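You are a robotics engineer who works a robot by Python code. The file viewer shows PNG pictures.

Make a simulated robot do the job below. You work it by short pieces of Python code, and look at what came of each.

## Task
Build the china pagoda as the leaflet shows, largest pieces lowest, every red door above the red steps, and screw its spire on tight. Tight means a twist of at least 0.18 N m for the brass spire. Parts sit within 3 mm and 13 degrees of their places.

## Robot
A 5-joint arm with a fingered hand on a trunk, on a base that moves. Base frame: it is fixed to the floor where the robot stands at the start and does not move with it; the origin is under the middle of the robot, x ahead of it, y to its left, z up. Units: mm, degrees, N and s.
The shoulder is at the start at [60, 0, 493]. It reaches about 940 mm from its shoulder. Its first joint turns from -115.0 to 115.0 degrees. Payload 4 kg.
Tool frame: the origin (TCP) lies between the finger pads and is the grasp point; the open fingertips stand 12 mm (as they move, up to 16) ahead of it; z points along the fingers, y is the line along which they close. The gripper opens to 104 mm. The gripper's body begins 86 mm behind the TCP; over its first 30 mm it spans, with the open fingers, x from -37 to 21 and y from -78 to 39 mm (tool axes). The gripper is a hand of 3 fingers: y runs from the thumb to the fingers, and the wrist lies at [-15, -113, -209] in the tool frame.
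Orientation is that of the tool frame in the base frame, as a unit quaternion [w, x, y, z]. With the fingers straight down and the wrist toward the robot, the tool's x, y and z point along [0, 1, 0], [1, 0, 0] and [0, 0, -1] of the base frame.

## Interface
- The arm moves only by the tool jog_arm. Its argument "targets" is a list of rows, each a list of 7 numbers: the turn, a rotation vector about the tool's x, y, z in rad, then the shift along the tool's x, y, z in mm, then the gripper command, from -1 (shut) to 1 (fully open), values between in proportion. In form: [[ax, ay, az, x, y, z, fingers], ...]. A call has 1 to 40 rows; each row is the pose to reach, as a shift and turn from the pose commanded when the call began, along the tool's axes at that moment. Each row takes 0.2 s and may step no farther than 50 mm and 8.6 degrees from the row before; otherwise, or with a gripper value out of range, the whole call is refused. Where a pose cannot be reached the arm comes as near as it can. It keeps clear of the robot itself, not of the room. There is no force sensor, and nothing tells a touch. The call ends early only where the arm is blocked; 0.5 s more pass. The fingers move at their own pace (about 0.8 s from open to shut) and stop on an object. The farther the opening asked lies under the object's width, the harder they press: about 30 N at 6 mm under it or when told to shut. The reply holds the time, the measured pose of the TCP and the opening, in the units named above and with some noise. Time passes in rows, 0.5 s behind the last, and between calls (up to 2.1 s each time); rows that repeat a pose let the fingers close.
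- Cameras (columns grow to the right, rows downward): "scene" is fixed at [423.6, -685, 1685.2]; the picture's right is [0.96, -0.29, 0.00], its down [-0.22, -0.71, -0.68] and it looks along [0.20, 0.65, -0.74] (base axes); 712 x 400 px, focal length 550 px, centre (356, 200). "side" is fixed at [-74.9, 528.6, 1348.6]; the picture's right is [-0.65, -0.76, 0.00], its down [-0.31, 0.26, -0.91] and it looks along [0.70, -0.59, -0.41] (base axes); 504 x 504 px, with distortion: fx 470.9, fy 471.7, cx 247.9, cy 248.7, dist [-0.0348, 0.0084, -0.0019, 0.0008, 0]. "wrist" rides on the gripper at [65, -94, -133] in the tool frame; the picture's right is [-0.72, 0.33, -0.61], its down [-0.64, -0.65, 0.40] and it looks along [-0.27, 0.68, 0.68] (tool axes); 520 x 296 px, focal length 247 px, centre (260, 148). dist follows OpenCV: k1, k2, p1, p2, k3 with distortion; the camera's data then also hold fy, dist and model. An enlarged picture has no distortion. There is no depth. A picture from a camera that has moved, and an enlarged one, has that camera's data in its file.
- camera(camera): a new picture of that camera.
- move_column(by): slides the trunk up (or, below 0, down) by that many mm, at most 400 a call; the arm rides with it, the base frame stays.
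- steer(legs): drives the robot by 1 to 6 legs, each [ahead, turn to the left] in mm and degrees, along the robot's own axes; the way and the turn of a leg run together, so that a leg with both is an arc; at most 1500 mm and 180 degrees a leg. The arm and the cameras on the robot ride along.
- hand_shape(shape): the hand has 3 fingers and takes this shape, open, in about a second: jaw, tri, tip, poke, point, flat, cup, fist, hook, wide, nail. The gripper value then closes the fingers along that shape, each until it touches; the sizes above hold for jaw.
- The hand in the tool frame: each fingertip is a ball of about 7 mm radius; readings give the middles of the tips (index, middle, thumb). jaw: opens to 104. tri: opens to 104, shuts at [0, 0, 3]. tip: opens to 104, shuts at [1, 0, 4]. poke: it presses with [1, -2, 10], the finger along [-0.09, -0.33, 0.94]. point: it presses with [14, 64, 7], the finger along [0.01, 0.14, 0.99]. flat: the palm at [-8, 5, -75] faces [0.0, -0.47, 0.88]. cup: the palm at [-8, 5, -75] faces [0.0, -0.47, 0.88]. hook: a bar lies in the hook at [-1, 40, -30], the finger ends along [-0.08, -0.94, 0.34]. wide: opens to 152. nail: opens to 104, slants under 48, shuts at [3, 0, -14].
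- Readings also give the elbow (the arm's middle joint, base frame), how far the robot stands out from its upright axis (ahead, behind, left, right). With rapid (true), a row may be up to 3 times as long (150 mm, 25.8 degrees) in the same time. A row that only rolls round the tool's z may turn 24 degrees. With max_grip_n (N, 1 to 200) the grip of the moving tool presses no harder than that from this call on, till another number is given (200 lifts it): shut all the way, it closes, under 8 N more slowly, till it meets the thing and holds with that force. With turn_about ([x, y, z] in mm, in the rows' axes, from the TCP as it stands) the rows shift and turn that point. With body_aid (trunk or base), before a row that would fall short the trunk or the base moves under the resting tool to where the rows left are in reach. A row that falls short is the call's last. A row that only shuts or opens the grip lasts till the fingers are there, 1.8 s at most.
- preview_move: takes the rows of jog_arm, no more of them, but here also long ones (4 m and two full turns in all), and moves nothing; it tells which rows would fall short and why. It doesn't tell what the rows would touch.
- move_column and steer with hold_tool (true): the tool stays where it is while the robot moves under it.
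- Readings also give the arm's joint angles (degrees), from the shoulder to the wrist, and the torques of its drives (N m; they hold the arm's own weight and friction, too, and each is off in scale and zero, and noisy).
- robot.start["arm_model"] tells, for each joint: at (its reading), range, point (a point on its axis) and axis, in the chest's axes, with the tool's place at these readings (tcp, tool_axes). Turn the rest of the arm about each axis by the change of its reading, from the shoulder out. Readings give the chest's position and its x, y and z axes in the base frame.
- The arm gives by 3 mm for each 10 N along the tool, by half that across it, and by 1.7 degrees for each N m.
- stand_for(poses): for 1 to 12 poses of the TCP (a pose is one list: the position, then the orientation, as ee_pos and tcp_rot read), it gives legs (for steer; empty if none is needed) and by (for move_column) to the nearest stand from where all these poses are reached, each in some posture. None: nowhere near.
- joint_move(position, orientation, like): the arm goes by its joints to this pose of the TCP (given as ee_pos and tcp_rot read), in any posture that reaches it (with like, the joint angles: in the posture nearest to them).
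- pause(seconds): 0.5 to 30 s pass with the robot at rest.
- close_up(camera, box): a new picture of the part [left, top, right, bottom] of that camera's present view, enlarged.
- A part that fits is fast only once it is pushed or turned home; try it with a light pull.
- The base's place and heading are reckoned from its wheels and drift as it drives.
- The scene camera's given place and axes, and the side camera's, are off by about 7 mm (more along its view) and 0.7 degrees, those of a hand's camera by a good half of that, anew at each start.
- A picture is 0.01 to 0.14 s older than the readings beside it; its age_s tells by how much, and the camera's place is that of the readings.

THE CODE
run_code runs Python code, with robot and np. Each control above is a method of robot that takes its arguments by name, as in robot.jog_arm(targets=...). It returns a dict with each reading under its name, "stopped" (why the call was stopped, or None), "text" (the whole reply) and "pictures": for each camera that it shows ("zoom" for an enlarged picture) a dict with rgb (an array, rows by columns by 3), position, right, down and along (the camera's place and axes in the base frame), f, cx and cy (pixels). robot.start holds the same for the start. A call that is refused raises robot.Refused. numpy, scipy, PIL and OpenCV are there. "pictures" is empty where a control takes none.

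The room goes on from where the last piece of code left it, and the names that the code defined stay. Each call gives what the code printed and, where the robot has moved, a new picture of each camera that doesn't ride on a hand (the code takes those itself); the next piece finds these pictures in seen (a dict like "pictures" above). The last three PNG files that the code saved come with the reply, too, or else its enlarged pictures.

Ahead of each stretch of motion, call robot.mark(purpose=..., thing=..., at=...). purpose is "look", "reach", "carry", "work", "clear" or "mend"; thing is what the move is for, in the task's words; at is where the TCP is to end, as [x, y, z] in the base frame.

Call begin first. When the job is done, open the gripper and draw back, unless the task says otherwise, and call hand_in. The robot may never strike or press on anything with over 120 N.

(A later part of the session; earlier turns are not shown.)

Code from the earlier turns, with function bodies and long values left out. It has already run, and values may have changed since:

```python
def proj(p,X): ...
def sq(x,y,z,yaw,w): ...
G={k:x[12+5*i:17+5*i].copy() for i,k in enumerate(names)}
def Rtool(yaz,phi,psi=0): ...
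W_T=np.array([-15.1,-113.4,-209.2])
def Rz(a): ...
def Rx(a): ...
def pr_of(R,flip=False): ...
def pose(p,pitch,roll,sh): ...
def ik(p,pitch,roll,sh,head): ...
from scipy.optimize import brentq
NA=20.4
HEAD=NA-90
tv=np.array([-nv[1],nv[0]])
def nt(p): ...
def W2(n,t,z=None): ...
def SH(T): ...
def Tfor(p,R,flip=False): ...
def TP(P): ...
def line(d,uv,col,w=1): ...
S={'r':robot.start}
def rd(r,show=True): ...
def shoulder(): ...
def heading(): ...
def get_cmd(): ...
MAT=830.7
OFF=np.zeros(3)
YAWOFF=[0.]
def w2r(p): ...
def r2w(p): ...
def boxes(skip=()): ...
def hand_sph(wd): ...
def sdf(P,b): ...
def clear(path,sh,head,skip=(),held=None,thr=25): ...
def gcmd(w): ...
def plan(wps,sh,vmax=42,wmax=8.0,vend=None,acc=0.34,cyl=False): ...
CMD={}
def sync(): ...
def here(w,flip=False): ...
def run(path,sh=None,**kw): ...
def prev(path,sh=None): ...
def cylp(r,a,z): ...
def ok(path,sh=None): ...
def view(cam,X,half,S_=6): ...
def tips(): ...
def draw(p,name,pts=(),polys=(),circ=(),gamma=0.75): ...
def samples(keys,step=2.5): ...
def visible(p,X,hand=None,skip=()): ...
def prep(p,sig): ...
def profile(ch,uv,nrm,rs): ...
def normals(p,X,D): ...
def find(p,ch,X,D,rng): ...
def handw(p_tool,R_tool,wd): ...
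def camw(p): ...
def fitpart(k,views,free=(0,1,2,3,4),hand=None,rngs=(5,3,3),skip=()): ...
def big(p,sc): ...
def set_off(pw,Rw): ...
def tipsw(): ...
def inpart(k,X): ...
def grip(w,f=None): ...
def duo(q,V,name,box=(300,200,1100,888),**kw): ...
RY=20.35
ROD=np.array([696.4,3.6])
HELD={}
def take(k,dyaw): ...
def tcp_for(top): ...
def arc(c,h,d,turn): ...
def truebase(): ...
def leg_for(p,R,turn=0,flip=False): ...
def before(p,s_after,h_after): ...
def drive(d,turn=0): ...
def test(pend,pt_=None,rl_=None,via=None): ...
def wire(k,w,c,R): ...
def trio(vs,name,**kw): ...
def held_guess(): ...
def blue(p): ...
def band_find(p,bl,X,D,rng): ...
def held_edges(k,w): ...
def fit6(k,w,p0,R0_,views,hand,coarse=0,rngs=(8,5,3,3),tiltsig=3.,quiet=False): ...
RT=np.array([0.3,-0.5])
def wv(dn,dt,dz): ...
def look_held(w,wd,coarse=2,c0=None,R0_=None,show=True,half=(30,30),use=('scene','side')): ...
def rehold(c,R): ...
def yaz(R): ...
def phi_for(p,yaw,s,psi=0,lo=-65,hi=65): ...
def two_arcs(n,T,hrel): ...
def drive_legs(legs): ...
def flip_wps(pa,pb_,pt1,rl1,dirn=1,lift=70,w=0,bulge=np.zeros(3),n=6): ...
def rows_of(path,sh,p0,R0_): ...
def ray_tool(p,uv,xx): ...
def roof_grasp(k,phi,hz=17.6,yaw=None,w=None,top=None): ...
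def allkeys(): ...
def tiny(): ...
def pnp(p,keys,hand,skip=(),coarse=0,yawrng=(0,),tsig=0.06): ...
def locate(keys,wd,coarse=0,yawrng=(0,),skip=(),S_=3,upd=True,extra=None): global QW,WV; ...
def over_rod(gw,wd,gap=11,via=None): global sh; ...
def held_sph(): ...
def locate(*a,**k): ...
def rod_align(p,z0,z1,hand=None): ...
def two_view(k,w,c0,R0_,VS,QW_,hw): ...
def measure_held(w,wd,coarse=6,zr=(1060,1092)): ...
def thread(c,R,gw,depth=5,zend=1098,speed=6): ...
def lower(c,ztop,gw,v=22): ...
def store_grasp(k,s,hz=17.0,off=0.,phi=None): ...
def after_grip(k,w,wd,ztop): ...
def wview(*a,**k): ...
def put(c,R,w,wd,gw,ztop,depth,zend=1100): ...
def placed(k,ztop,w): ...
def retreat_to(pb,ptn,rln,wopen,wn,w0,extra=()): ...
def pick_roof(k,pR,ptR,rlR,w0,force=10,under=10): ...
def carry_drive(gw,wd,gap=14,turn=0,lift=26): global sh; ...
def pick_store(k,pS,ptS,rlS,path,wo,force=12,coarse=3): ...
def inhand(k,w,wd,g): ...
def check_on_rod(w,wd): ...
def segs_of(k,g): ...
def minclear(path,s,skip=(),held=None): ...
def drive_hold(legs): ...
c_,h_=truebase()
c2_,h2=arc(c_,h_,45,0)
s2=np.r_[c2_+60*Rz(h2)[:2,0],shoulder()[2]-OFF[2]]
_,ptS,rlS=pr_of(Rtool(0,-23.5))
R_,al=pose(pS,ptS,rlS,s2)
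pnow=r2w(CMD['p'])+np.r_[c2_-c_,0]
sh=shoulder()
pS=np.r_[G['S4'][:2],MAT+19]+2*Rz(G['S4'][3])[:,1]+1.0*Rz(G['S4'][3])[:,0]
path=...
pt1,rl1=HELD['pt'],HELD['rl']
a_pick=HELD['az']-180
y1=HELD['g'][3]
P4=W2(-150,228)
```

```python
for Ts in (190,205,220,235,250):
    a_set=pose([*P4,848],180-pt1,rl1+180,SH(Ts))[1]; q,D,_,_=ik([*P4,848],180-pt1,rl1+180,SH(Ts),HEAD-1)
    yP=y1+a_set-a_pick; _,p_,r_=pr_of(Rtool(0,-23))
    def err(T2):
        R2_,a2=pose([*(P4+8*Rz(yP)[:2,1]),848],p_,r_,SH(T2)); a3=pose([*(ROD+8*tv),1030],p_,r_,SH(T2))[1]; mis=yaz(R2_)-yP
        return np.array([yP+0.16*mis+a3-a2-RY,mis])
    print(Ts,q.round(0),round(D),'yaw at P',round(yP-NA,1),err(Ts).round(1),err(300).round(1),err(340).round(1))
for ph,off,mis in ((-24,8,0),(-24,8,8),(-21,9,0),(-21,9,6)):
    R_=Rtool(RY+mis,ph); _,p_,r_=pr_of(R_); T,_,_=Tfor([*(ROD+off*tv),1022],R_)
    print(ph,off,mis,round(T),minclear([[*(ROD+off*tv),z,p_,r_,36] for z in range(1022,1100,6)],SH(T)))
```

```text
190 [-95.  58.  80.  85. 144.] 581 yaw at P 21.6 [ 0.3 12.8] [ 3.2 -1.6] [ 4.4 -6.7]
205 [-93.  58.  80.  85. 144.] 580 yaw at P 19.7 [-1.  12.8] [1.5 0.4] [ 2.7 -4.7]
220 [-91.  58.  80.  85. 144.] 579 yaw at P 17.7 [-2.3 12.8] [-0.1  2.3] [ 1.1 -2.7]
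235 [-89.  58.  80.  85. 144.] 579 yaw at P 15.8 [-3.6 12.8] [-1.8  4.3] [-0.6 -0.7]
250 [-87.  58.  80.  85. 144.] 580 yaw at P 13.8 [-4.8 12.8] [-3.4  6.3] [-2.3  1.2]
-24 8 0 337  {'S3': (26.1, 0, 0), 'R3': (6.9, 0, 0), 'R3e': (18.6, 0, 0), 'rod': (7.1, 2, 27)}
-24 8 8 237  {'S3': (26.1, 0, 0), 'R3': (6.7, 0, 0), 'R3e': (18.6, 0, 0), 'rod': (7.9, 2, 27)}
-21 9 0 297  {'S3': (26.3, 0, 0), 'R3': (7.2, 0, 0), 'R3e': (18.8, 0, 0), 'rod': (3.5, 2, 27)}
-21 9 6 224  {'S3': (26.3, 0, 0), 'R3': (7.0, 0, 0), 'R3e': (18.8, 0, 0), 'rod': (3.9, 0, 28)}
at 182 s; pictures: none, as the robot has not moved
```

```python
def sim_drive(legs,state,wd,held=None):
    c,h=truebase(); ch=np.array(S['r']['chest position']); loc=Rz(-heading())@(np.array(state[:3])-ch); worst={}; gap=1e9; tr=[]
    B=boxes()
    ang=np.radians(np.arange(0,360,5)); ell=np.stack([286*np.cos(ang),326*np.sin(ang)],1)*1.03
    for d,t in legs:
        for s in np.linspace(0,1,9):
            c2,h2=arc(c,h,d*s,t*s); p=np.r_[c2,ch[2]-OFF[2]]+Rz(h2)@loc; s_=np.r_[c2+60*Rz(h2)[:2,0],ch[2]]
            m=eval(minclear([[*p,state[3],state[4],wd]],s_,held=held))
            for k,v in m.items(): worst[k]=min(worst.get(k,99),v[0])
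            E=np.array([nt(e) for e in c2+ell@Rz(h2)[:2,:2].T]); gap=min(gap,np.hypot(np.maximum(-231-E[:,0],0),np.maximum(E[:,1]-297,0)).min()); tr.append(nt(p).round(0))
        c,h=arc(c,h,d,t)
    print('drive clear',worst,'base gap %.0f'%gap,'hand',tr[::4],tr[-1])
legs,s2,h2=two_arcs(-592,230,-91.2)
pb=before(np.r_[W2(-160,200),950],s2,h2); print(nt(r2w(pb)))
sim_drive(legs,[*pb,pt1,rl1],36,HELD['pts']); sim_drive(legs,[*pb,180-pt1,rl1+180],36,HELD['pts'])
p0=CMD['p'].copy()
path=plan([here(0),[*(p0+wv(0,4,28)),pt1,rl1,0,14],[*(p0+wv(-20,60,75)),pt1,rl1,0],[*w2r(W2(-20,260,950)),pt1,rl1,0],[*pb,pt1,rl1,0]],sh,vmax=40)
p2=path.copy(); p2[:,5]=36; clear(p2,sh,heading(),held=HELD['pts'],thr=30)
```

```text
[[110.60933657156289, -34.957380192597654], [110.60933657156289, 14.732241161875294]]
[-141.96  572.4 ]
drive clear {} base gap 22 hand [array([-142.,  572.]), array([-133.,  384.]), array([-181.,  202.]), array([-173.,  201.]), array([-163.,  200.])] [-160.  200.]
drive clear {} base gap 22 hand [array([-142.,  572.]), array([-133.,  384.]), array([-181.,  202.]), array([-173.,  201.]), array([-163.,  200.])] [-160.  200.]
rows 20 clear {'B': (16.0, 0, 18), 'held-B': (19.6, 0), 'R1e': (28.3, 0, 22), 'R3e': (15.8, 0, 39), 'mat': (18.4, 0, 0), 'held-mat': (11.4, 0)}
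 q min [-89.  14.  50. -18. -36. 301.] max [-40.  71. 141.  17. -36. 660.]
at 182 s; pictures: none, as the robot has not moved
```

```python
pb=before(np.r_[W2(-152,222),905],s2,h2)
pa=p0+wv(-20,70,75)
path=plan([here(0),[*(p0+wv(0,4,28)),pt1,rl1,0,14],[*pa,pt1,rl1,0]]+flip_wps(pa,pb,pt1,rl1,lift=25)+[[*pb,180-pt1,rl1+180,0]],sh,vmax=40)
p2=path.copy(); p2[:,5]=36; clear(p2,sh,heading(),held=HELD['pts'],thr=35); sim_drive(legs,[*pb,180-pt1,rl1+180],36,HELD['pts'])
robot.mark(purpose='carry',thing='fourth storey (turn its door round)',at=[float(v) for v in w2r([*P4,849])])
if ok(path):
    run(path); drive_legs(legs); sh=shoulder()
    c,R=look_held(40.2,36,coarse=14,half=(40,36),use=('scene',))
```

```text
rows 28 clear {'B': (16.2, 0, 18), 'held-B': (19.6, 0), 'U': (32.2, 0, 19), 'R1e': (28.3, 0, 22), 'R2e': (30.5, 0, 25), 'R3e': (15.9, 0, 39), 'mat': (18.8, 0, 0), 'held-mat': (11.8, 0)}
 q min [-89.  39.  50.   9. -36. 540.] max [-40.  70.  91.  90. 144. 660.]
drive clear {} base gap 22 hand [array([-142.,  596.]), array([-126.,  407.]), array([-167.,  222.]), array([-162.,  221.]), array([-154.,  222.])] [-152.  222.]
every row is in reach
t 187.9 stop None ee [347.4, 516.8, 905.6] w 33.5 q [-89.1, 51.4, 81.1, 90.5, 144.0] tq [-0.16, -20.76, -7.62, 0.88, 0.06] base [-31.7, 276.8, -49.7] chest z 1133.0
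t 191.2 stop None ee [474.2, 154.2, 905.9] w 33.4 q [-89.0, 51.4, 81.1, 90.6, 143.9] tq [0.15, -20.07, -7.86, 0.82, 0.02] base [38.8, 63.2, -70.5] chest z 1132.7
fit6 n [39] med 0.09 top z 900.2 nt [-148.81  220.28] lean nt [-0.83  0.39] yaw -144.72
at 191 s; pictures: scene, side, a.png
```

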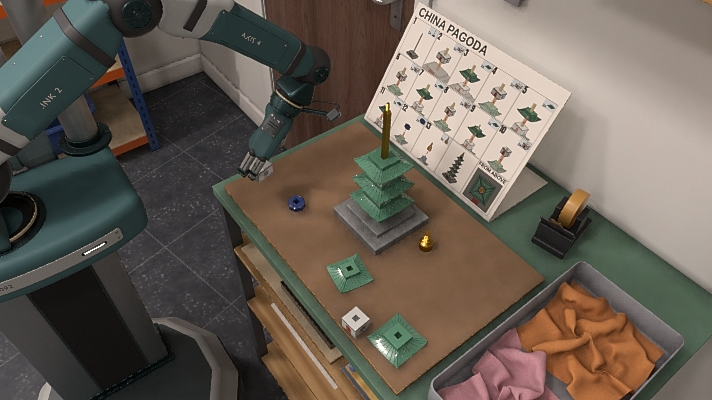

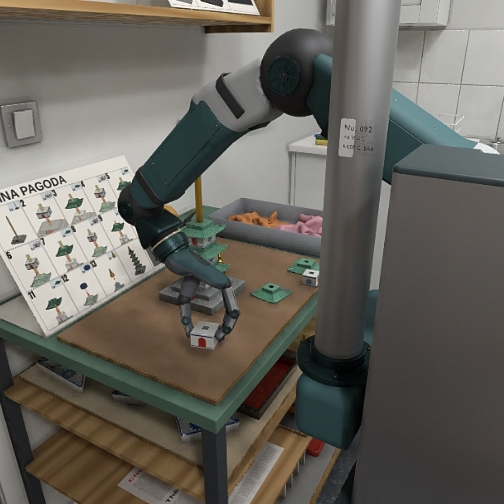

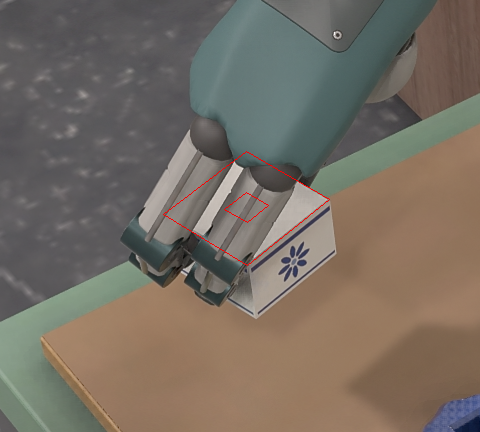

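```python
c0,R0_,pw,Rw=held_guess(); print(nt(c0),c0[2],np.degrees(np.arctan2(R0_[1,0],R0_[0,0])))
VS=view('scene',c0-[0,0,15],(36,30)); VD=view('side',c0-[0,0,15],(36,30)); hw=handw(pw,Rw,36)
cd,Rd=fit6('S4',40.2,c0,R0_,[VD],hw,coarse=10)
c,R=fit6('S4',40.2,c0,Rd,[VD,VS],hw,coarse=10)
trio([VS,VD],'a.png',polys=[c+sq(0,0,0,0,40.2)@R.T,c+sq(0,0,-24,0,40.2)@R.T])
```

```text
[-150.47  222.52] 909.7593584389505 -143.95300729368753
fit6 n [93] med 0.26 top z 911.1 nt [-153.33  213.1 ] lean nt [ 1.45 -0.84] yaw -145.85
fit6 n [91, 39] med 0.27 top z 909.9 nt [-152.36  211.71] lean nt [ 0.74 -1.04] yaw -144.86
at 191 s; pictures: a.png
```

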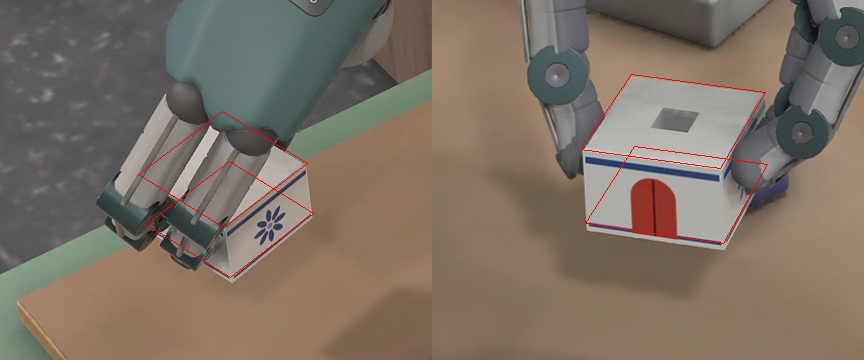

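```python
ptf,rlf=180-pt1,rl1+180
dy=-0.9; set_off(c-Rz(dy)@Rw@HELD['t'],Rz(dy)@Rw)
pd=CMD['p']-[0,0,c[2]-856.9]
run(plan([here(0,True)[:3]+[ptf,rlf,0],[*(pd+[0,0,10]),ptf,rlf,0,22],[*pd,ptf,rlf,0,5]],sh))
cc,RR_=look_held(40.2,36,coarse=2,show=False); gy=np.degrees(np.arctan2(RR_[1,0],RR_[0,0]))+180
G['S4']=np.array([*cc[:2],857.1,gy,40.2])
_,ptS,rlS=pr_of(Rtool(0,-24.5))
def stand_same(k,pt_,rl_,off,target=RY,lo=-300,hi=300):
    """drive distance from which part k can be gripped and set on the rod with no drive between"""
    c_,h_=truebase(); g=G[k]
    def err(d):
        c2,h2=arc(c_,h_,d,0); s=np.r_[c2+60*Rz(h2)[:2,0],1131]
        R2_,a2=pose([*(g[:2]+off*Rz(g[3])[:2,1]),848],pt_,rl_,s); a3=pose([*(ROD+off*tv),1030],pt_,rl_,s)[1]; mis=yaz(R2_)-g[3]
        return g[3]+0.16*mis+a3-a2-target,mis,nt(s)[1]
    return err
e=stand_same('S4',ptS,rlS,8)
for d in (-70,-90,-110,-130,-150): print(d,np.round(e(d),1))
```

```text
t 192.5 stop None ee [471.9, 153.1, 853.1] w 33.4 q [-89.0, 57.4, 79.8, 86.0, 143.9] tq [-1.03, -19.47, -7.47, 0.31, 0.06] base [38.7, 63.3, -70.6] chest z 1132.7
fit6 n [25, 91] med 0.19 top z 857.0 nt [-153.49  211.59] lean nt [ 0.31 -0.64] yaw -144.57
-70 [ -0.4   5.  296.6]
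-90 [  0.1   2.4 316.6]
-110 [  0.7  -0.1 336.6]
-130 [  1.2  -2.5 356.6]
-150 [  1.8  -4.9 376.6]
at 193 s; pictures: scene, side, 1314_zoom.png, 1315_zoom.png
```

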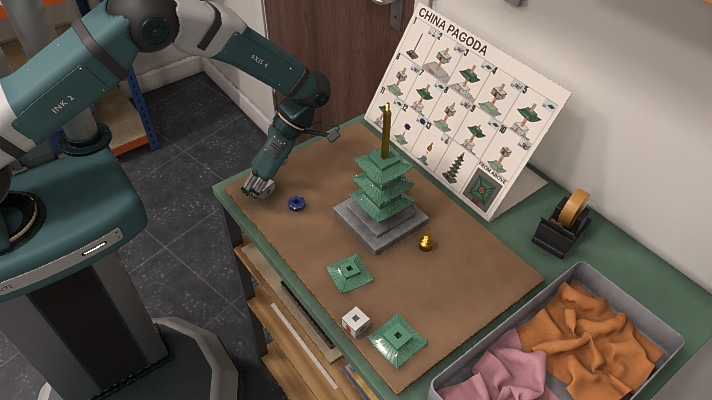

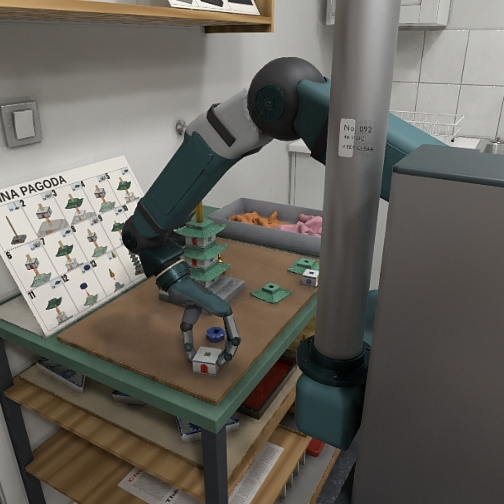

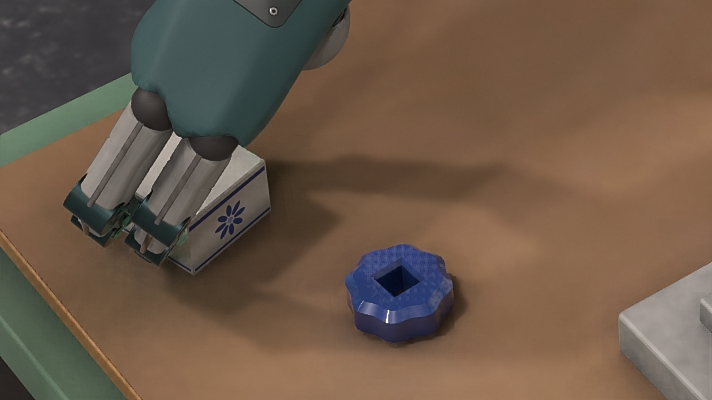

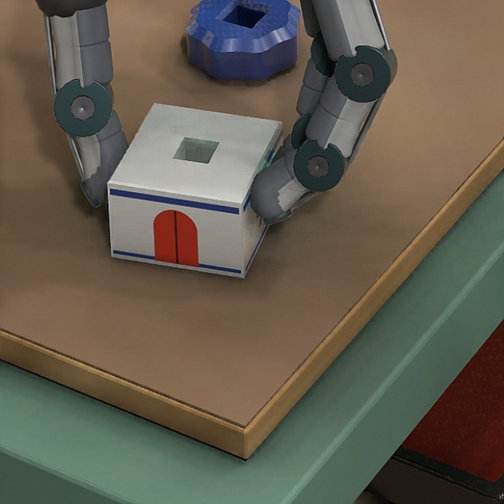

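```python
d=-88.; c_,h_=truebase(); c2_,h2=arc(c_,h_,d,0); s2=np.r_[c2_+60*Rz(h2)[:2,0],shoulder()[2]-OFF[2]]
pS=np.r_[G['S4'][:2],MAT+17.5]+7*Rz(G['S4'][3])[:,1]
pb=before(pS+[0,0,55],s2,h2); pd=CMD['p'].copy()
W=[[*pd,ptf,rlf,54],[*(pd+[0,0,38]),ptf,rlf,54,25]]
for s in (.2,.4,.6,.8):
    p=pd+(pb-pd)*s**1.5; p[2]=pd[2]+38+(pb[2]-pd[2]-38)*s+22*np.sin(np.pi*s); W.append([*p,ptf+(ptS-ptf)*s,rlf+(rlS-rlf)*s,54])
W.append([*pb,ptS,rlS,54])
path=np.vstack([[*pd,ptf,rlf,50],[*pd,ptf,rlf,54],plan(W,sh,wmax=8.4)]); clear(path,sh,heading(),thr=40)
robot.mark(purpose='reach',thing='fourth storey',at=[float(v) for v in w2r(pS)])
if ok(path):
    run(path)
    g=G.pop('S4'); VS=view('scene',g[:3],(28,24)); VD=view('side',g[:3],(28,24))
    cc,RR_=fit6('S4',40.2,g[:3],Rz(g[3]),[VS,VD],handw(r2w(CMD['p']),Rz(-YAWOFF[0])@CMD['R'],54),coarse=2); G['S4']=np.array([*cc[:2],857.1,np.degrees(np.arctan2(RR_[1,0],RR_[0,0])),40.2])
    e=stand_same('S4',ptS,rlS,7); d=float(np.clip(brentq(lambda d:e(d)[0],-200,0),-110,-75)); print(d,e(d))
    drive(d,0); sh=shoulder(); locate(allkeys(),54,coarse=8,yawrng=(-1,0,1)); print(inpart('S4',tipsw()),stand_same('S4',ptS,rlS,7)(0),nt(truebase()[0]),truebase()[1]-NA)
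    draw(QW,None,polys=[sq(*G[k]) for k in ('S4','B','U','R3')]).resize((780,444)).save('a.png')
```

```text
rows 29 clear {'S4': (3.8, 0, 18), 'mat': (6.8, 1, 0)}
 q min [-89.  22.  80. -26. -37. 315.] max [-81.  57. 139.  89. 144. 581.]
every row is in reach
t 199.6 stop None ee [499.8, 78.2, 905.1] w 53.5 q [-81.0, 23.6, 138.8, -25.8, -37.1] tq [0.48, -12.1, -5.91, -0.79, 0.02] base [38.7, 63.3, -70.6] chest z 1132.7
fit6 n [59, 116] med 0.35 top z 856.9 nt [-153.33  212.12] lean nt [0.68 0.09] yaw 35.12
-96.17051162955305 (np.float64(0.0), np.float64(1.938086444167297), np.float64(322.7597488136475))
t 201.2 stop None ee [467.3, 171.3, 907.2] w 53.5 q [-81.0, 23.5, 138.8, -25.7, -37.1] tq [-0.34, -12.26, -5.78, -0.79, 0.06] base [4.4, 155.7, -70.5] chest z 1132.9
pnp {'n': 112, 'med': 0.5, 'inl': 0.87} tool w [474.55 164.64 903.3 ] shift [2.36 2.75 0.1 ] rot [-0.02 -0.02 -0.05] dz 3.2
[[ 39.86  20.9   66.36]
 [ 39.93   4.83  73.57]
 [-29.12  12.61  69.73]] (np.float64(-0.025667187041015893), np.float64(1.6435551133209074), np.float64(324.21385978594924)) [-586.46  384.17] -92.16883650220461
at 201 s; pictures: scene, side, a.png
```

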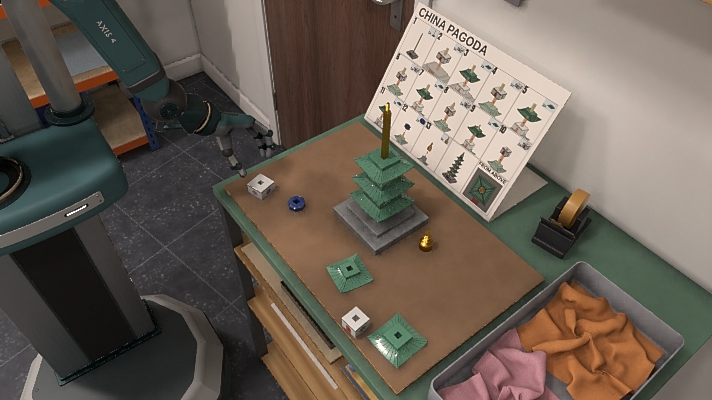

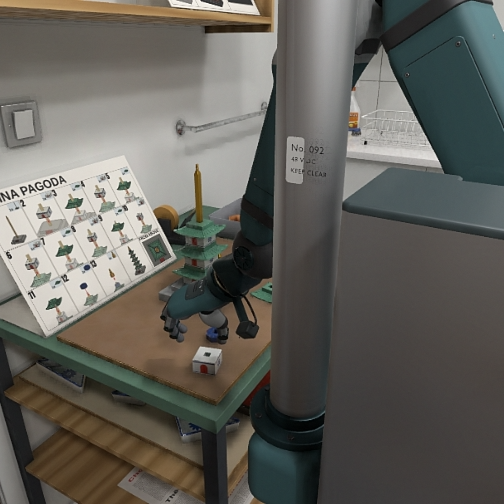

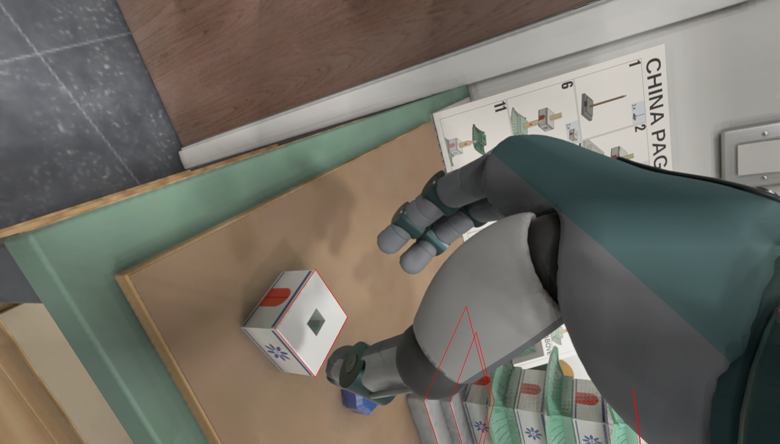

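```python
pS=np.r_[G['S4'][:2],MAT+17.8]+7*Rz(G['S4'][3])[:,1]
path=plan([here(54),[*w2r(pS+[0,0,22]),ptS,rlS,54,26],[*w2r(pS),ptS,rlS,54,12]],sh); clear(path,sh,heading(),thr=14)
run(path); locate(allkeys(),54); T_=inpart('S4',tipsw()); print(T_)
if T_[0,1]<15.5 and 9<T_[0,2]<16:
    grip(0,12); print(S['r']['fingertips'])
    g=G['S4'].copy(); G.pop('S4'); pw,Rw,dy=inhand('S4',40.2,36,g); set_off(pw,Rz(-dy*.7)@Rw); S['pw']=pw; G['S4'][3]-=dy*.7
    take('S4',RY-G['S4'][3]); HELD['h']=27
    robot.mark(purpose='carry',thing='fourth storey',at=[float(v) for v in w2r(tcp_for([*ROD,1030]))])
    path=over_rod(0,36,gap=13)
    if ok(path): run(path); c,R=measure_held(40.2,36,coarse=7)
```

```text
rows 5 clear {'S4': (6.8, 4, 0), 'mat': (5.1, 4, 0)}
 q min [-80.  25. 137. -35. -37. 315.] max [-80.  34. 139. -27. -37. 323.]
t 202.7 stop None ee [467.3, 160.7, 850.9] w 53.5 q [-79.6, 34.3, 137.1, -34.7, -37.3] tq [-0.18, -13.66, -4.6, -0.77, 0.07] base [4.4, 155.7, -70.5] chest z 1132.9
pnp {'n': 60, 'med': 0.23, 'inl': 1.0} tool w [474.92 152.54 848.69] shift [ 0.2  -2.16  0.19] rot [-0.01 -0.02 -0.09] dz 3.1
[[ 33.32  10.02  11.72]
 [ 33.04  -6.04  18.94]
 [-35.83   3.27  15.13]]
t 204.2 stop None ee [467.4, 160.8, 850.8] w 33.1 q [-79.6, 34.3, 137.0, -34.7, -37.3] tq [0.02, -14.15, -4.24, -0.88, 0.03] base [4.4, 155.7, -70.5] chest z 1132.9
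[[6.4, 22.8, 4.0], [-10.9, 24.0, 4.0], [0.4, -26.2, 3.6]]
fit6 n [46] med 0.07 top z 857.3 nt [-152.85  210.07] lean nt [-1.06 -0.48] yaw 36.95
scene (74, 0.42) [476.34 147.05 857.1   35.02  40.2 ]
hand moved by [-3.39  0.   -0.2 ] -1.927413583276234
held [-10.19   0.65  -4.82] az 7.276966935541355 -> -8.740532215695954
yaw at rod 21.704522636714053
rows 17 clear {'mat': (16.9, 0, 0), 'held-mat': (11.8, 0), 'held-rod': (12.6, 14)}
 q min [-80.   9.  79. -33. -37. 315.] max [-65.  32. 139.  31. -37. 583.]
every row is in reach
t 208.2 stop None ee [694.8, 26.2, 1161.5] w 34.8 q [-65.1, 26.9, 79.1, 30.5, -37.1] tq [0.07, -18.1, -11.63, -0.88, 0.0] base [4.4, 155.7, -70.5] chest z 1132.9
pnp {'n': 273, 'med': 0.23, 'inl': 0.96} tool w [ 697.29   14.29 1157.91] shift [3.7  4.52 0.52] rot [-0.    0.03  0.64] dz 2.7
 rod edges [ 0.   -0.28]
 rod edges [0.14 0.29]
fit6 n [53] med 0.18 top z 1167.0 nt [2.58 1.93] lean nt [-0.88 -0.37] yaw 23.87
fit6 n [132] med 0.42 top z 1167.2 nt [0.61 1.2 ] lean nt [0.04 0.04] yaw 22.58
 two views: nt [1.96 2.7 ] z [1167.53 1165.79] lean [-0.42 -0.16] yaw 23.23
 tips in part [[ 24.08  10.82 -16.25]
 [ 24.63  -4.81  -7.81]
 [-24.87   7.02 -10.73]]
at 208 s; pictures: scene, side, a.png
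```

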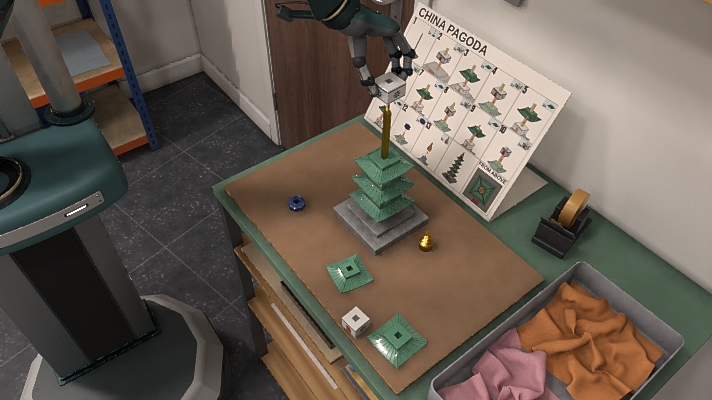

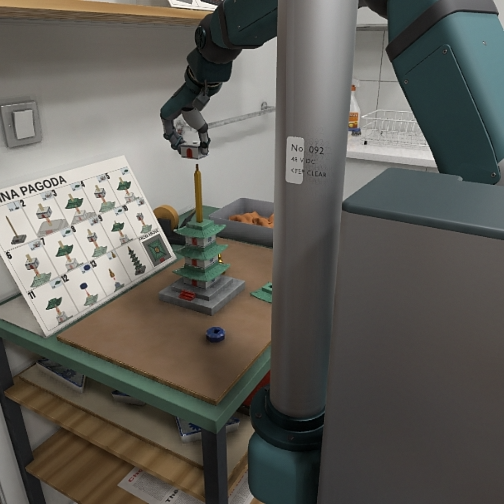

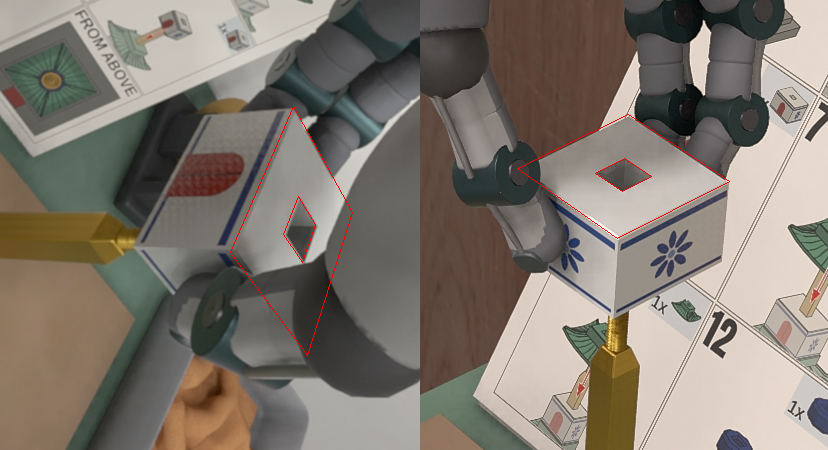

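```python
c0,R0_,pw,Rw=held_guess(); hw=handw(pw,Rw,36); VS=view('scene',c-[0,0,25],(30,36)); VD=view('side',c-[0,0,25],(30,36))
c2,R2=fit6('S4',40.2,c-[0,0,1],R,[VS,VD],hw,coarse=2)
yw=np.degrees(np.arctan2(R2[1,0],R2[0,0])); err=yw-0.3-RY; print('yaw error after centring',err)
if err<2.9:
    c=np.r_[(c[:2]+c2[:2])/2,1167.5]
    if err>1.5:
        # lean the hand 0.7 degrees back, which takes about 0.8 degrees off the heading
        rehold(c,R2); _,p_,r_=pr_of(Rtool(0,-23.8)); HELD['pt'],HELD['rl']=p_,r_
        Rn=Rz(-YAWOFF[0])@pose(CMD['p'],p_,r_,sh)[0]; pw=r2w(CMD['p']); c=pw+Rn@HELD['t']; R2=Rn@HELD['R']
        e=RT-nt(c-R2[:,2]*13); p0=CMD['p']+wv(e[0],e[1],0); print(e)
        path=plan([here(0),[*(p0-[0,0,9]),p_,r_,0,5],[*(p0-[0,0,c[2]-1106]),p_,r_,0,6]],sh); run(path)
    else: thread(c,R2,0,depth=13,zend=1106)
    c,R=check_on_rod(40.2,36)
    pt,rl=HELD['pt'],HELD['rl']; clear(np.array([[*(CMD['p']-[0,0,dz]),pt,rl,36] for dz in range(0,77,6)]),sh,heading())
```

```text
fit6 n [131, 99] med 0.52 top z 1167.0 nt [1.13 1.3 ] lean nt [-0.19  0.09] yaw 22.17
yaw error after centring 1.52281982158134
[-1.2  -2.56]
t 210.7 stop None ee [694.4, 21.3, 1098.9] w 33.0 q [-64.7, 30.0, 84.3, 22.9, -36.2] tq [-0.57, -18.74, -11.52, -1.14, 0.07] base [4.4, 155.7, -70.5] chest z 1132.8
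pnp {'n': 277, 'med': 0.59, 'inl': 0.83} tool w [ 696.97   11.35 1096.37] shift [-0.09 -0.13 -0.13] rot [-0.17  0.14 -0.29] dz 2.9
 hand off [-0.2  -0.28]
 expected z 1106.0 wrist z,yaw [1106.15   21.4 ] scene z,yaw [1103.82   20.24]
rows 13 clear {'rod': (7.1, 12, 28), 'R3': (10.5, 12, 0), 'R3e': (21.1, 12, 0)}
 q min [-65.  30.  85.  13. -36. 547.] max [-65.  35.  89.  23. -36. 564.]
at 211 s; pictures: scene, side, a.png
```

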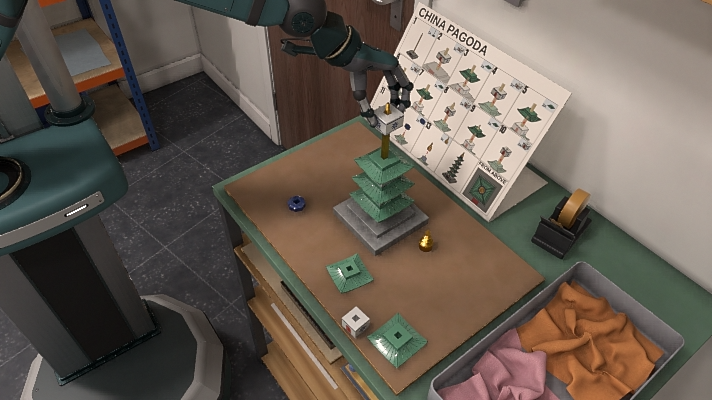

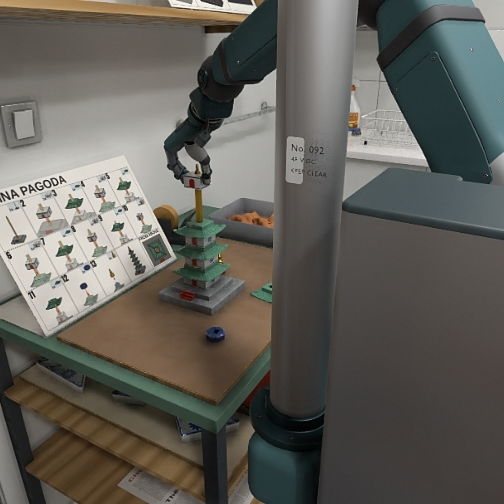

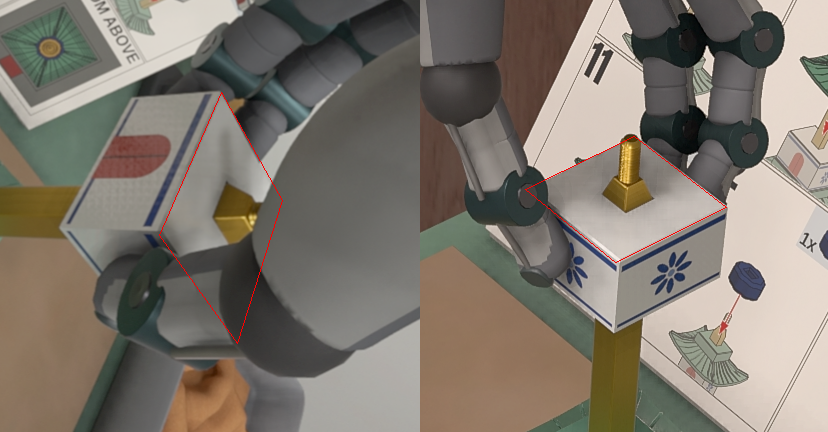

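```python
lower(c,1029.6,0)
c0,R0_,pw,Rw=held_guess(); hw=handw(pw,Rw,36); VD=view('side',[*ROD,1020],(24,30)); VS=view('scene',[*ROD,1015],(26,30))
c,R=fit6('S4',40.2,np.r_[ROD,1029.5],Rz(RY),[VS,VD],hw,coarse=1)
trio([VS,big(VD,2)],'a.png')
```

```text
t 212.4 stop None ee [695.1, 22.7, 1023.2] w 32.9 q [-64.7, 35.2, 88.8, 13.2, -36.3] tq [0.15, -19.24, -10.51, -1.0, 0.02] base [4.4, 155.7, -70.5] chest z 1132.9
fit6 n [107, 84] med 0.32 top z 1029.7 nt [ 0.74 -1.21] lean nt [-0.08 -0.24] yaw 20.57
at 212 s; pictures: scene, side, a.png
```

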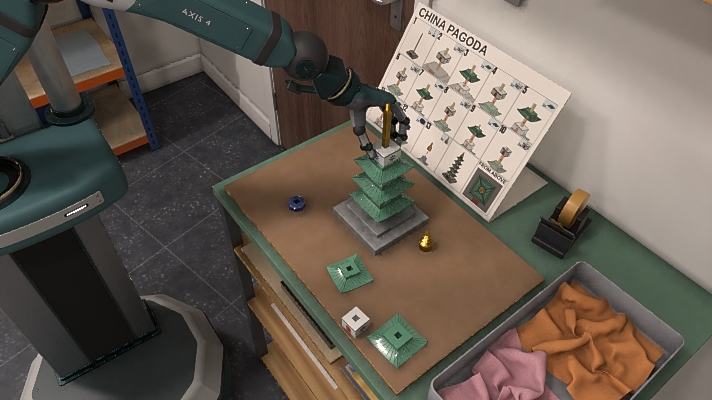

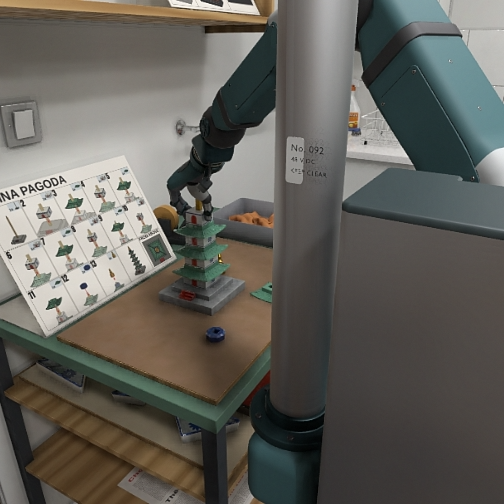

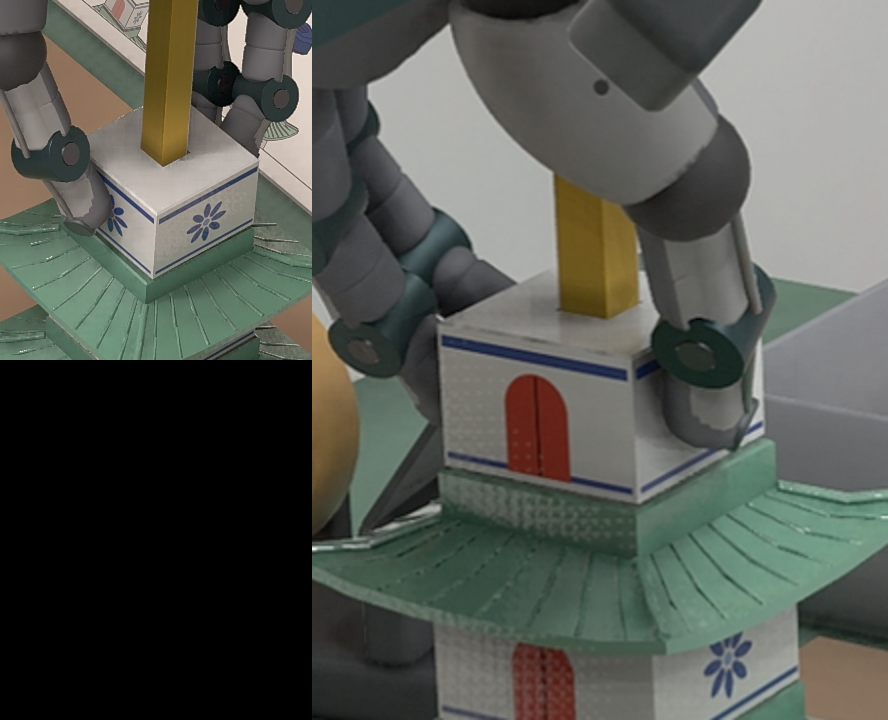

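```python
placed('S4',1029.5,40.2); locate(allkeys(),36)
pR,RR=roof_grasp('R4',-34); _,ptR,rlR=pr_of(RR); d,s2,h2=leg_for(pR,RR,1.0); s2[2]-=OFF[2]
SEP=31.7
def hole_pose(cxy,az,s,dz=0,dh=0,sep=SEP):
    R=Rtool(az,0,37); th=np.r_[cxy,857.0+5.2+dz]+dh*Rz(az)[:,0]; p=th-R@np.array([0,-sep/2,2.8])
    w=p+R@W_T; al=np.degrees(np.arctan2(w[1]-s[1],w[0]-s[0])); return [*p,90.,(al-az+180)%360-180]
az0=G['S5'][3]+90; hp=hole_pose(G['S5'][:2],az0,s2,dz=55,dh=10); print(hp,yaz(pose(hp[:3],90,hp[4],s2)[0]),az0)
pb=before(hp[:3],s2,h2)
pt,rl=HELD['pt'],HELD['rl']
path=retreat_to(pb,90,hp[4],50,18,0,extra=[[*w2r(W2(-120,75,1030)),pt+18,rl-32,40]])
sim_drive([[d,1.0]],[*pb,90,hp[4]],18)
robot.mark(purpose='clear',thing='fourth storey',at=[float(v) for v in pb])
if ok(path):
    run(path)
    robot.mark(purpose='reach',thing='smallest storey',at=[float(v) for v in w2r(hole_pose(G['S5'][:2],az0,s2)[:3])])
    drive(d,1.0); sh=shoulder(); locate(allkeys(),18,coarse=10,yawrng=(-1,0,1)); print(S['r']['fingertips'],inpart('S5',tipsw()),nt(truebase()[0]),truebase()[1]-NA)
    VS=view('scene',G['S5'][:3]+[0,0,30],(44,44))
    duo(QW,VS,'a.png',box=(300,250,1100,888),circ=tipsw(),polys=[sq(*G[k]) for k in ('S5','R4','R5')])
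```

```text
pnp {'n': 222, 'med': 0.45, 'inl': 0.81} tool w [ 695.89   11.05 1021.78] shift [-1.16 -0.43  1.83] rot [ 0.12 -0.02 -0.1 ] dz 0.9
leg 223.4 1.0 shoulder nt [-596.38  102.69] head -91.3 q [-56.  43. 121. -37. -44.] D 406
[np.float64(564.6194410038379), np.float64(-197.4034983241019), np.float64(909.8974113111725), 90.0, np.float64(-122.16474717634601)] 115.85610507161435 115.85610507161434
rows 19 clear {'R3': (10.2, 0, 0), 'R3e': (18.4, 1, 0), 'S4': (0.8, 0, 18), 'rod': (6.8, 1, 27)}
 q min [ -68.   20.   89.   13. -122.  458.] max [-65.  35. 110.  39. -36. 547.]
drive clear {} base gap 25 hand [array([-192.,   74.]), array([-193.,  -34.]), array([-194., -142.])] [-194. -142.]
every row is in reach
t 217.5 stop None ee [489.9, 12.8, 910.8] w 21.6 q [-64.5, 32.5, 108.8, 38.9, -122.3] tq [-0.75, -15.46, -7.95, -0.07, -0.05] base [4.4, 155.7, -70.5] chest z 1132.9
t 219.5 stop None ee [569.7, -193.2, 910.5] w 19.4 q [-64.5, 32.5, 108.8, 38.8, -122.2] tq [-0.07, -15.92, -7.65, 0.04, -0.08] base [83.2, -57.9, -69.8] chest z 1132.9
pnp {'n': 120, 'med': 0.49, 'inl': 1.0} tool w [ 564.68 -200.46  908.97] shift [ 0.09 -3.05 -0.93] rot [ 0.01  0.04 -0.28] dz 1.5
[[6.4, 16.3, 4.1], [-11.1, 16.5, 3.3], [-0.6, -17.2, 2.2]] [[-7.65 32.3  65.32]
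 [ 9.86 32.85 65.82]
 [-0.74  6.4  86.68]] [-594.41  162.68] -91.53386454839642
at 219 s; pictures: scene, side, a.png
```

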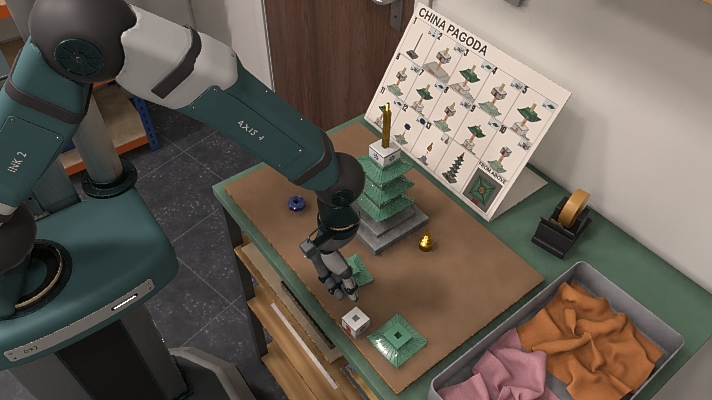

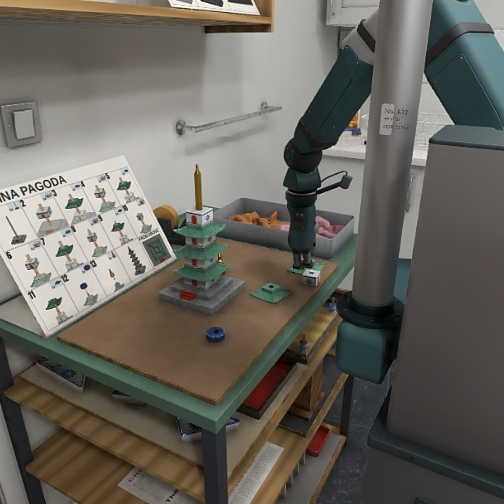

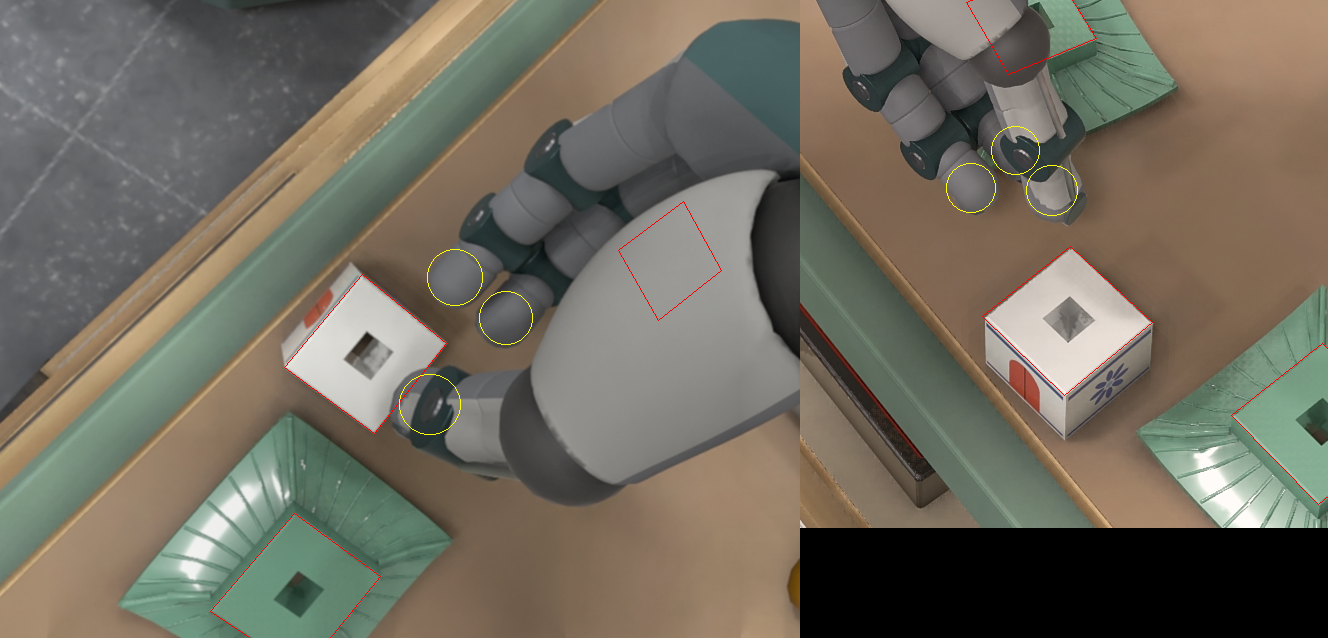

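```python
sw=r2w(shoulder())
def hr(cxy,az,**k):
    h=hole_pose(cxy,az,sw,sep=33.4,**k); return [*w2r(h[:3]),h[3],h[4]]
c5=G['S5'][:2].copy()
path=plan([here(18)[:3]+[90,hp[4],18],[*hr(c5,az0,dz=14,dh=6),18,22],[*hr(c5,az0,dz=5,dh=3.5),18,8],[*hr(c5,az0,dz=0.3,dh=-.3),18,4]],sh); clear(path,sh,heading(),thr=15)
run(path); locate(allkeys(),18,upd=False); print(inpart('S5',tipsw()))
grip(0,6); print(S['r']['fingertips']); locate(['R4','R5'],18,upd=False); print(inpart('S5',tipsw()))
VS=view('scene',G['S5'][:3],(24,24)); VD=view('side',G['S5'][:3],(22,22))
trio([big(VS,2),big(VD,2)],'a.png',polys=[sq(*G['S5'])])
```

```text
rows 6 clear {'S5': (-0.8, 5, 18), 'mat': (4.6, 5, 0)}
 q min [ -64.   34.  108.   33. -123.  464.] max [ -64.   40.  109.   37. -122.  471.]
t 221.2 stop None ee [572.5, -199.0, 857.2] w 19.4 q [-63.9, 39.7, 107.6, 32.9, -122.8] tq [0.2, -16.76, -6.52, -0.06, -0.02] base [83.2, -57.7, -69.8] chest z 1133.5
pnp {'n': 42, 'med': 0.24, 'inl': 0.95} tool w [ 568.69 -205.07  854.87] shift [-0.12  0.99  0.18] rot [-0.   -0.   -0.53] dz 1.4
[[-5.97 26.42 11.19]
 [11.53 26.89 11.72]
 [ 0.78  0.52 32.6 ]]
t 222.1 stop None ee [572.4, -199.0, 857.3] w 13.6 q [-63.9, 39.6, 107.6, 32.9, -122.8] tq [-0.03, -16.96, -6.83, 0.03, -0.01] base [83.2, -57.8, -69.8] chest z 1133.5
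[[6.2, 8.0, 3.9], [-10.1, 13.2, 3.9], [-0.3, -18.1, 3.1]]
pnp {'n': 7, 'med': 0.0, 'inl': 1.0} tool w [ 568.28 -205.78  854.68] shift [-0.54  0.28 -0.  ] rot [0. 0. 0.] dz 1.6
[[-6.56 19.34 16.1 ]
 [ 9.74 23.52 13.01]
 [-0.06 -1.2  32.23]]
at 222 s; pictures: scene, side, a.png
```

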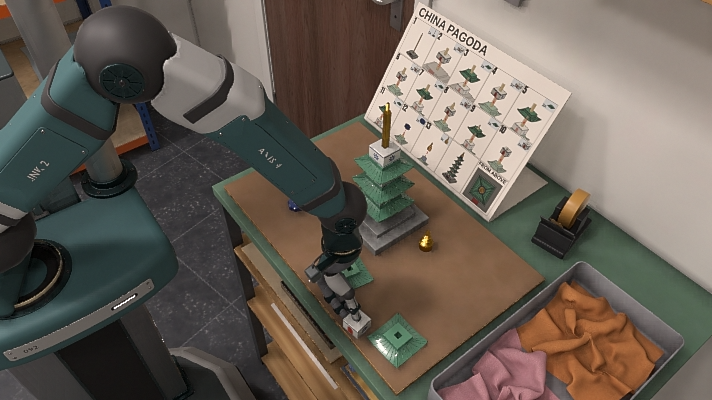

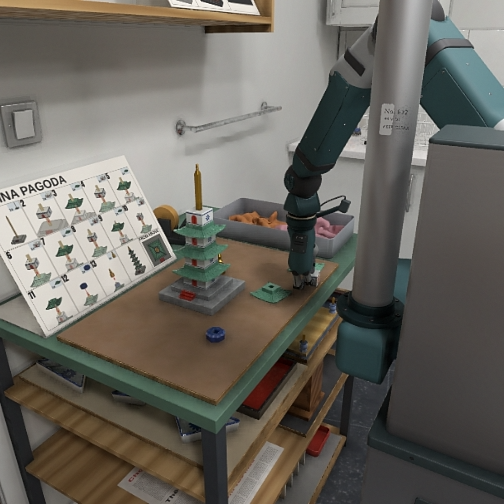

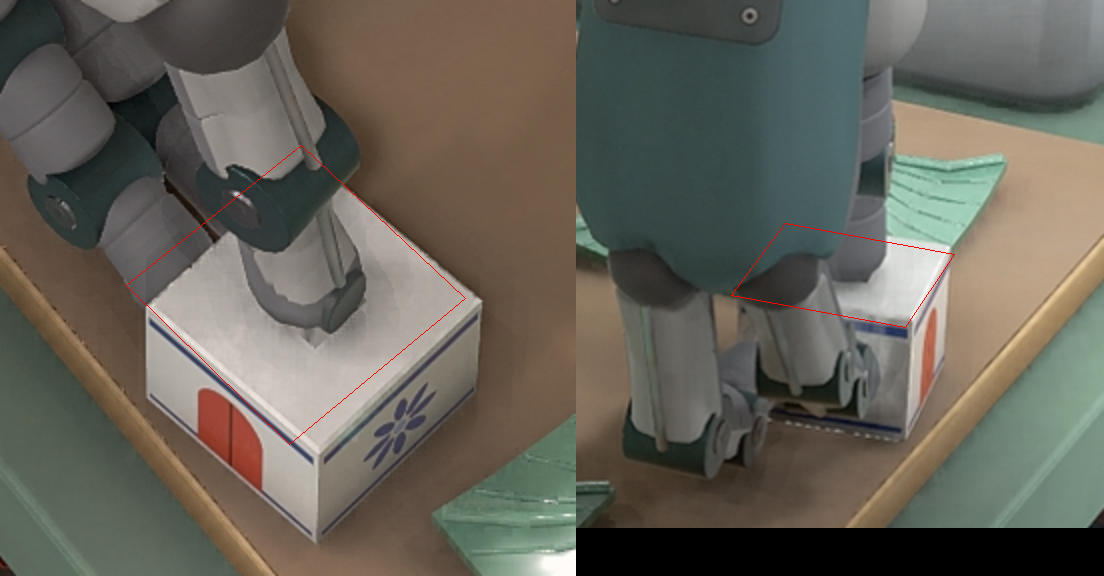

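```python
def handw2():
    pw=r2w(CMD['p']); Rw=Rz(-YAWOFF[0])@CMD['R']; return handw(pw,Rw,S['r']['width'])
g=G.pop('S5'); cc,RR_=fit6('S5',34.2,g[:3],Rz(g[3]),[VS,VD],handw2(),coarse=4); y5=np.degrees(np.arctan2(RR_[1,0],RR_[0,0]))
# wanted heading for the later grip from the placing stand
Rp=Rtool(RY,-37); _,ptS,rlS=pr_of(Rp); s_pl=W2(-588,492,1131); P5=W2(-183,-158)
dnat=pose([*ROD,1080],ptS,rlS,s_pl)[1]-pose([*P5,848],ptS,rlS,s_pl)[1]; want=RY-dnat; turn=(want-90)-y5; print('yaw now',y5,'want',want,'turn',turn)
Rw=Rz(-YAWOFF[0])@CMD['R']; pw=r2w(CMD['p']); rel=Rw.T@(cc-pw); azn=yaz(Rw)
def turned(cxy,az):
    R=Rtool(az,0,37); p=np.r_[cxy,cc[2]]-R@rel; w=p+R@W_T; al=np.degrees(np.arctan2(w[1]-sw[1],w[0]-sw[0])); return [*w2r(p),90.,(al-az+180)%360-180,0]
W=[turned(cc[:2]+(P5-cc[:2])*min(1,s*1.3),azn+turn*s) for s in np.linspace(0,1,9)]
path=plan(W,sh,wmax=7); p2=path.copy(); p2[:,5]=14; clear(p2,sh,heading(),thr=20); print(W[0],CMD['p'])
robot.mark(purpose='work',thing='smallest storey (turn its door round)',at=[float(v) for v in W[-1][:3]])
if ok(path):
    run(path); print(S['r']['fingertips'])
    VS=view('scene',[*P5,857],(24,24)); VD=view('side',[*P5,857],(22,22))
    c2,R2=fit6('S5',34.2,np.r_[P5,857],Rz(want),[VS,VD],handw2(),coarse=4,rngs=(12,8,5,3,3))
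    trio([big(VS,2),big(VD,2)],'a.png',polys=[c2+sq(0,0,0,0,34.2)@R2.T])
```

```text
fit6 n [65, 22] med 0.24 top z 856.4 nt [-190.25 -169.47] lean nt [0.95 0.75] yaw 29.30
yaw now 29.296805808586637 want 2.1979594144443446 turn -117.0988463941423
rows 19 clear {'R5e': (15.9, 5, 4), 'mat': (5.8, 18, 0), 'R5': (10.7, 5, 5), 'R4e': (10.6, 18, 10), 'R4': (13.9, 18, 13)}
 q min [ -65.   40.   90.   33. -121.  473.] max [-59.  48. 107.  42. -11. 545.]
[np.float64(572.6413095589658), np.float64(-198.7793063139718), np.float64(856.2349338975413), 90.0, np.float64(-123.18177328384208), 0] [ 572.64 -198.78  856.23]
every row is in reach
t 226.3 stop None ee [602.1, -198.7, 857.1] w 11.6 q [-58.9, 48.3, 89.5, 42.3, -11.0] tq [0.83, -17.15, -6.57, -0.71, -0.1] base [83.2, -57.7, -69.8] chest z 1133.5
[[6.5, 6.7, 2.4], [-10.9, 9.7, 3.0], [-0.3, -15.5, 2.9]]
fit6 n [44, 80] med 0.43 top z 860.4 nt [-184.65 -161.05] lean nt [-2.75  0.32] yaw 18.03
at 226 s; pictures: scene, side, a.png
```

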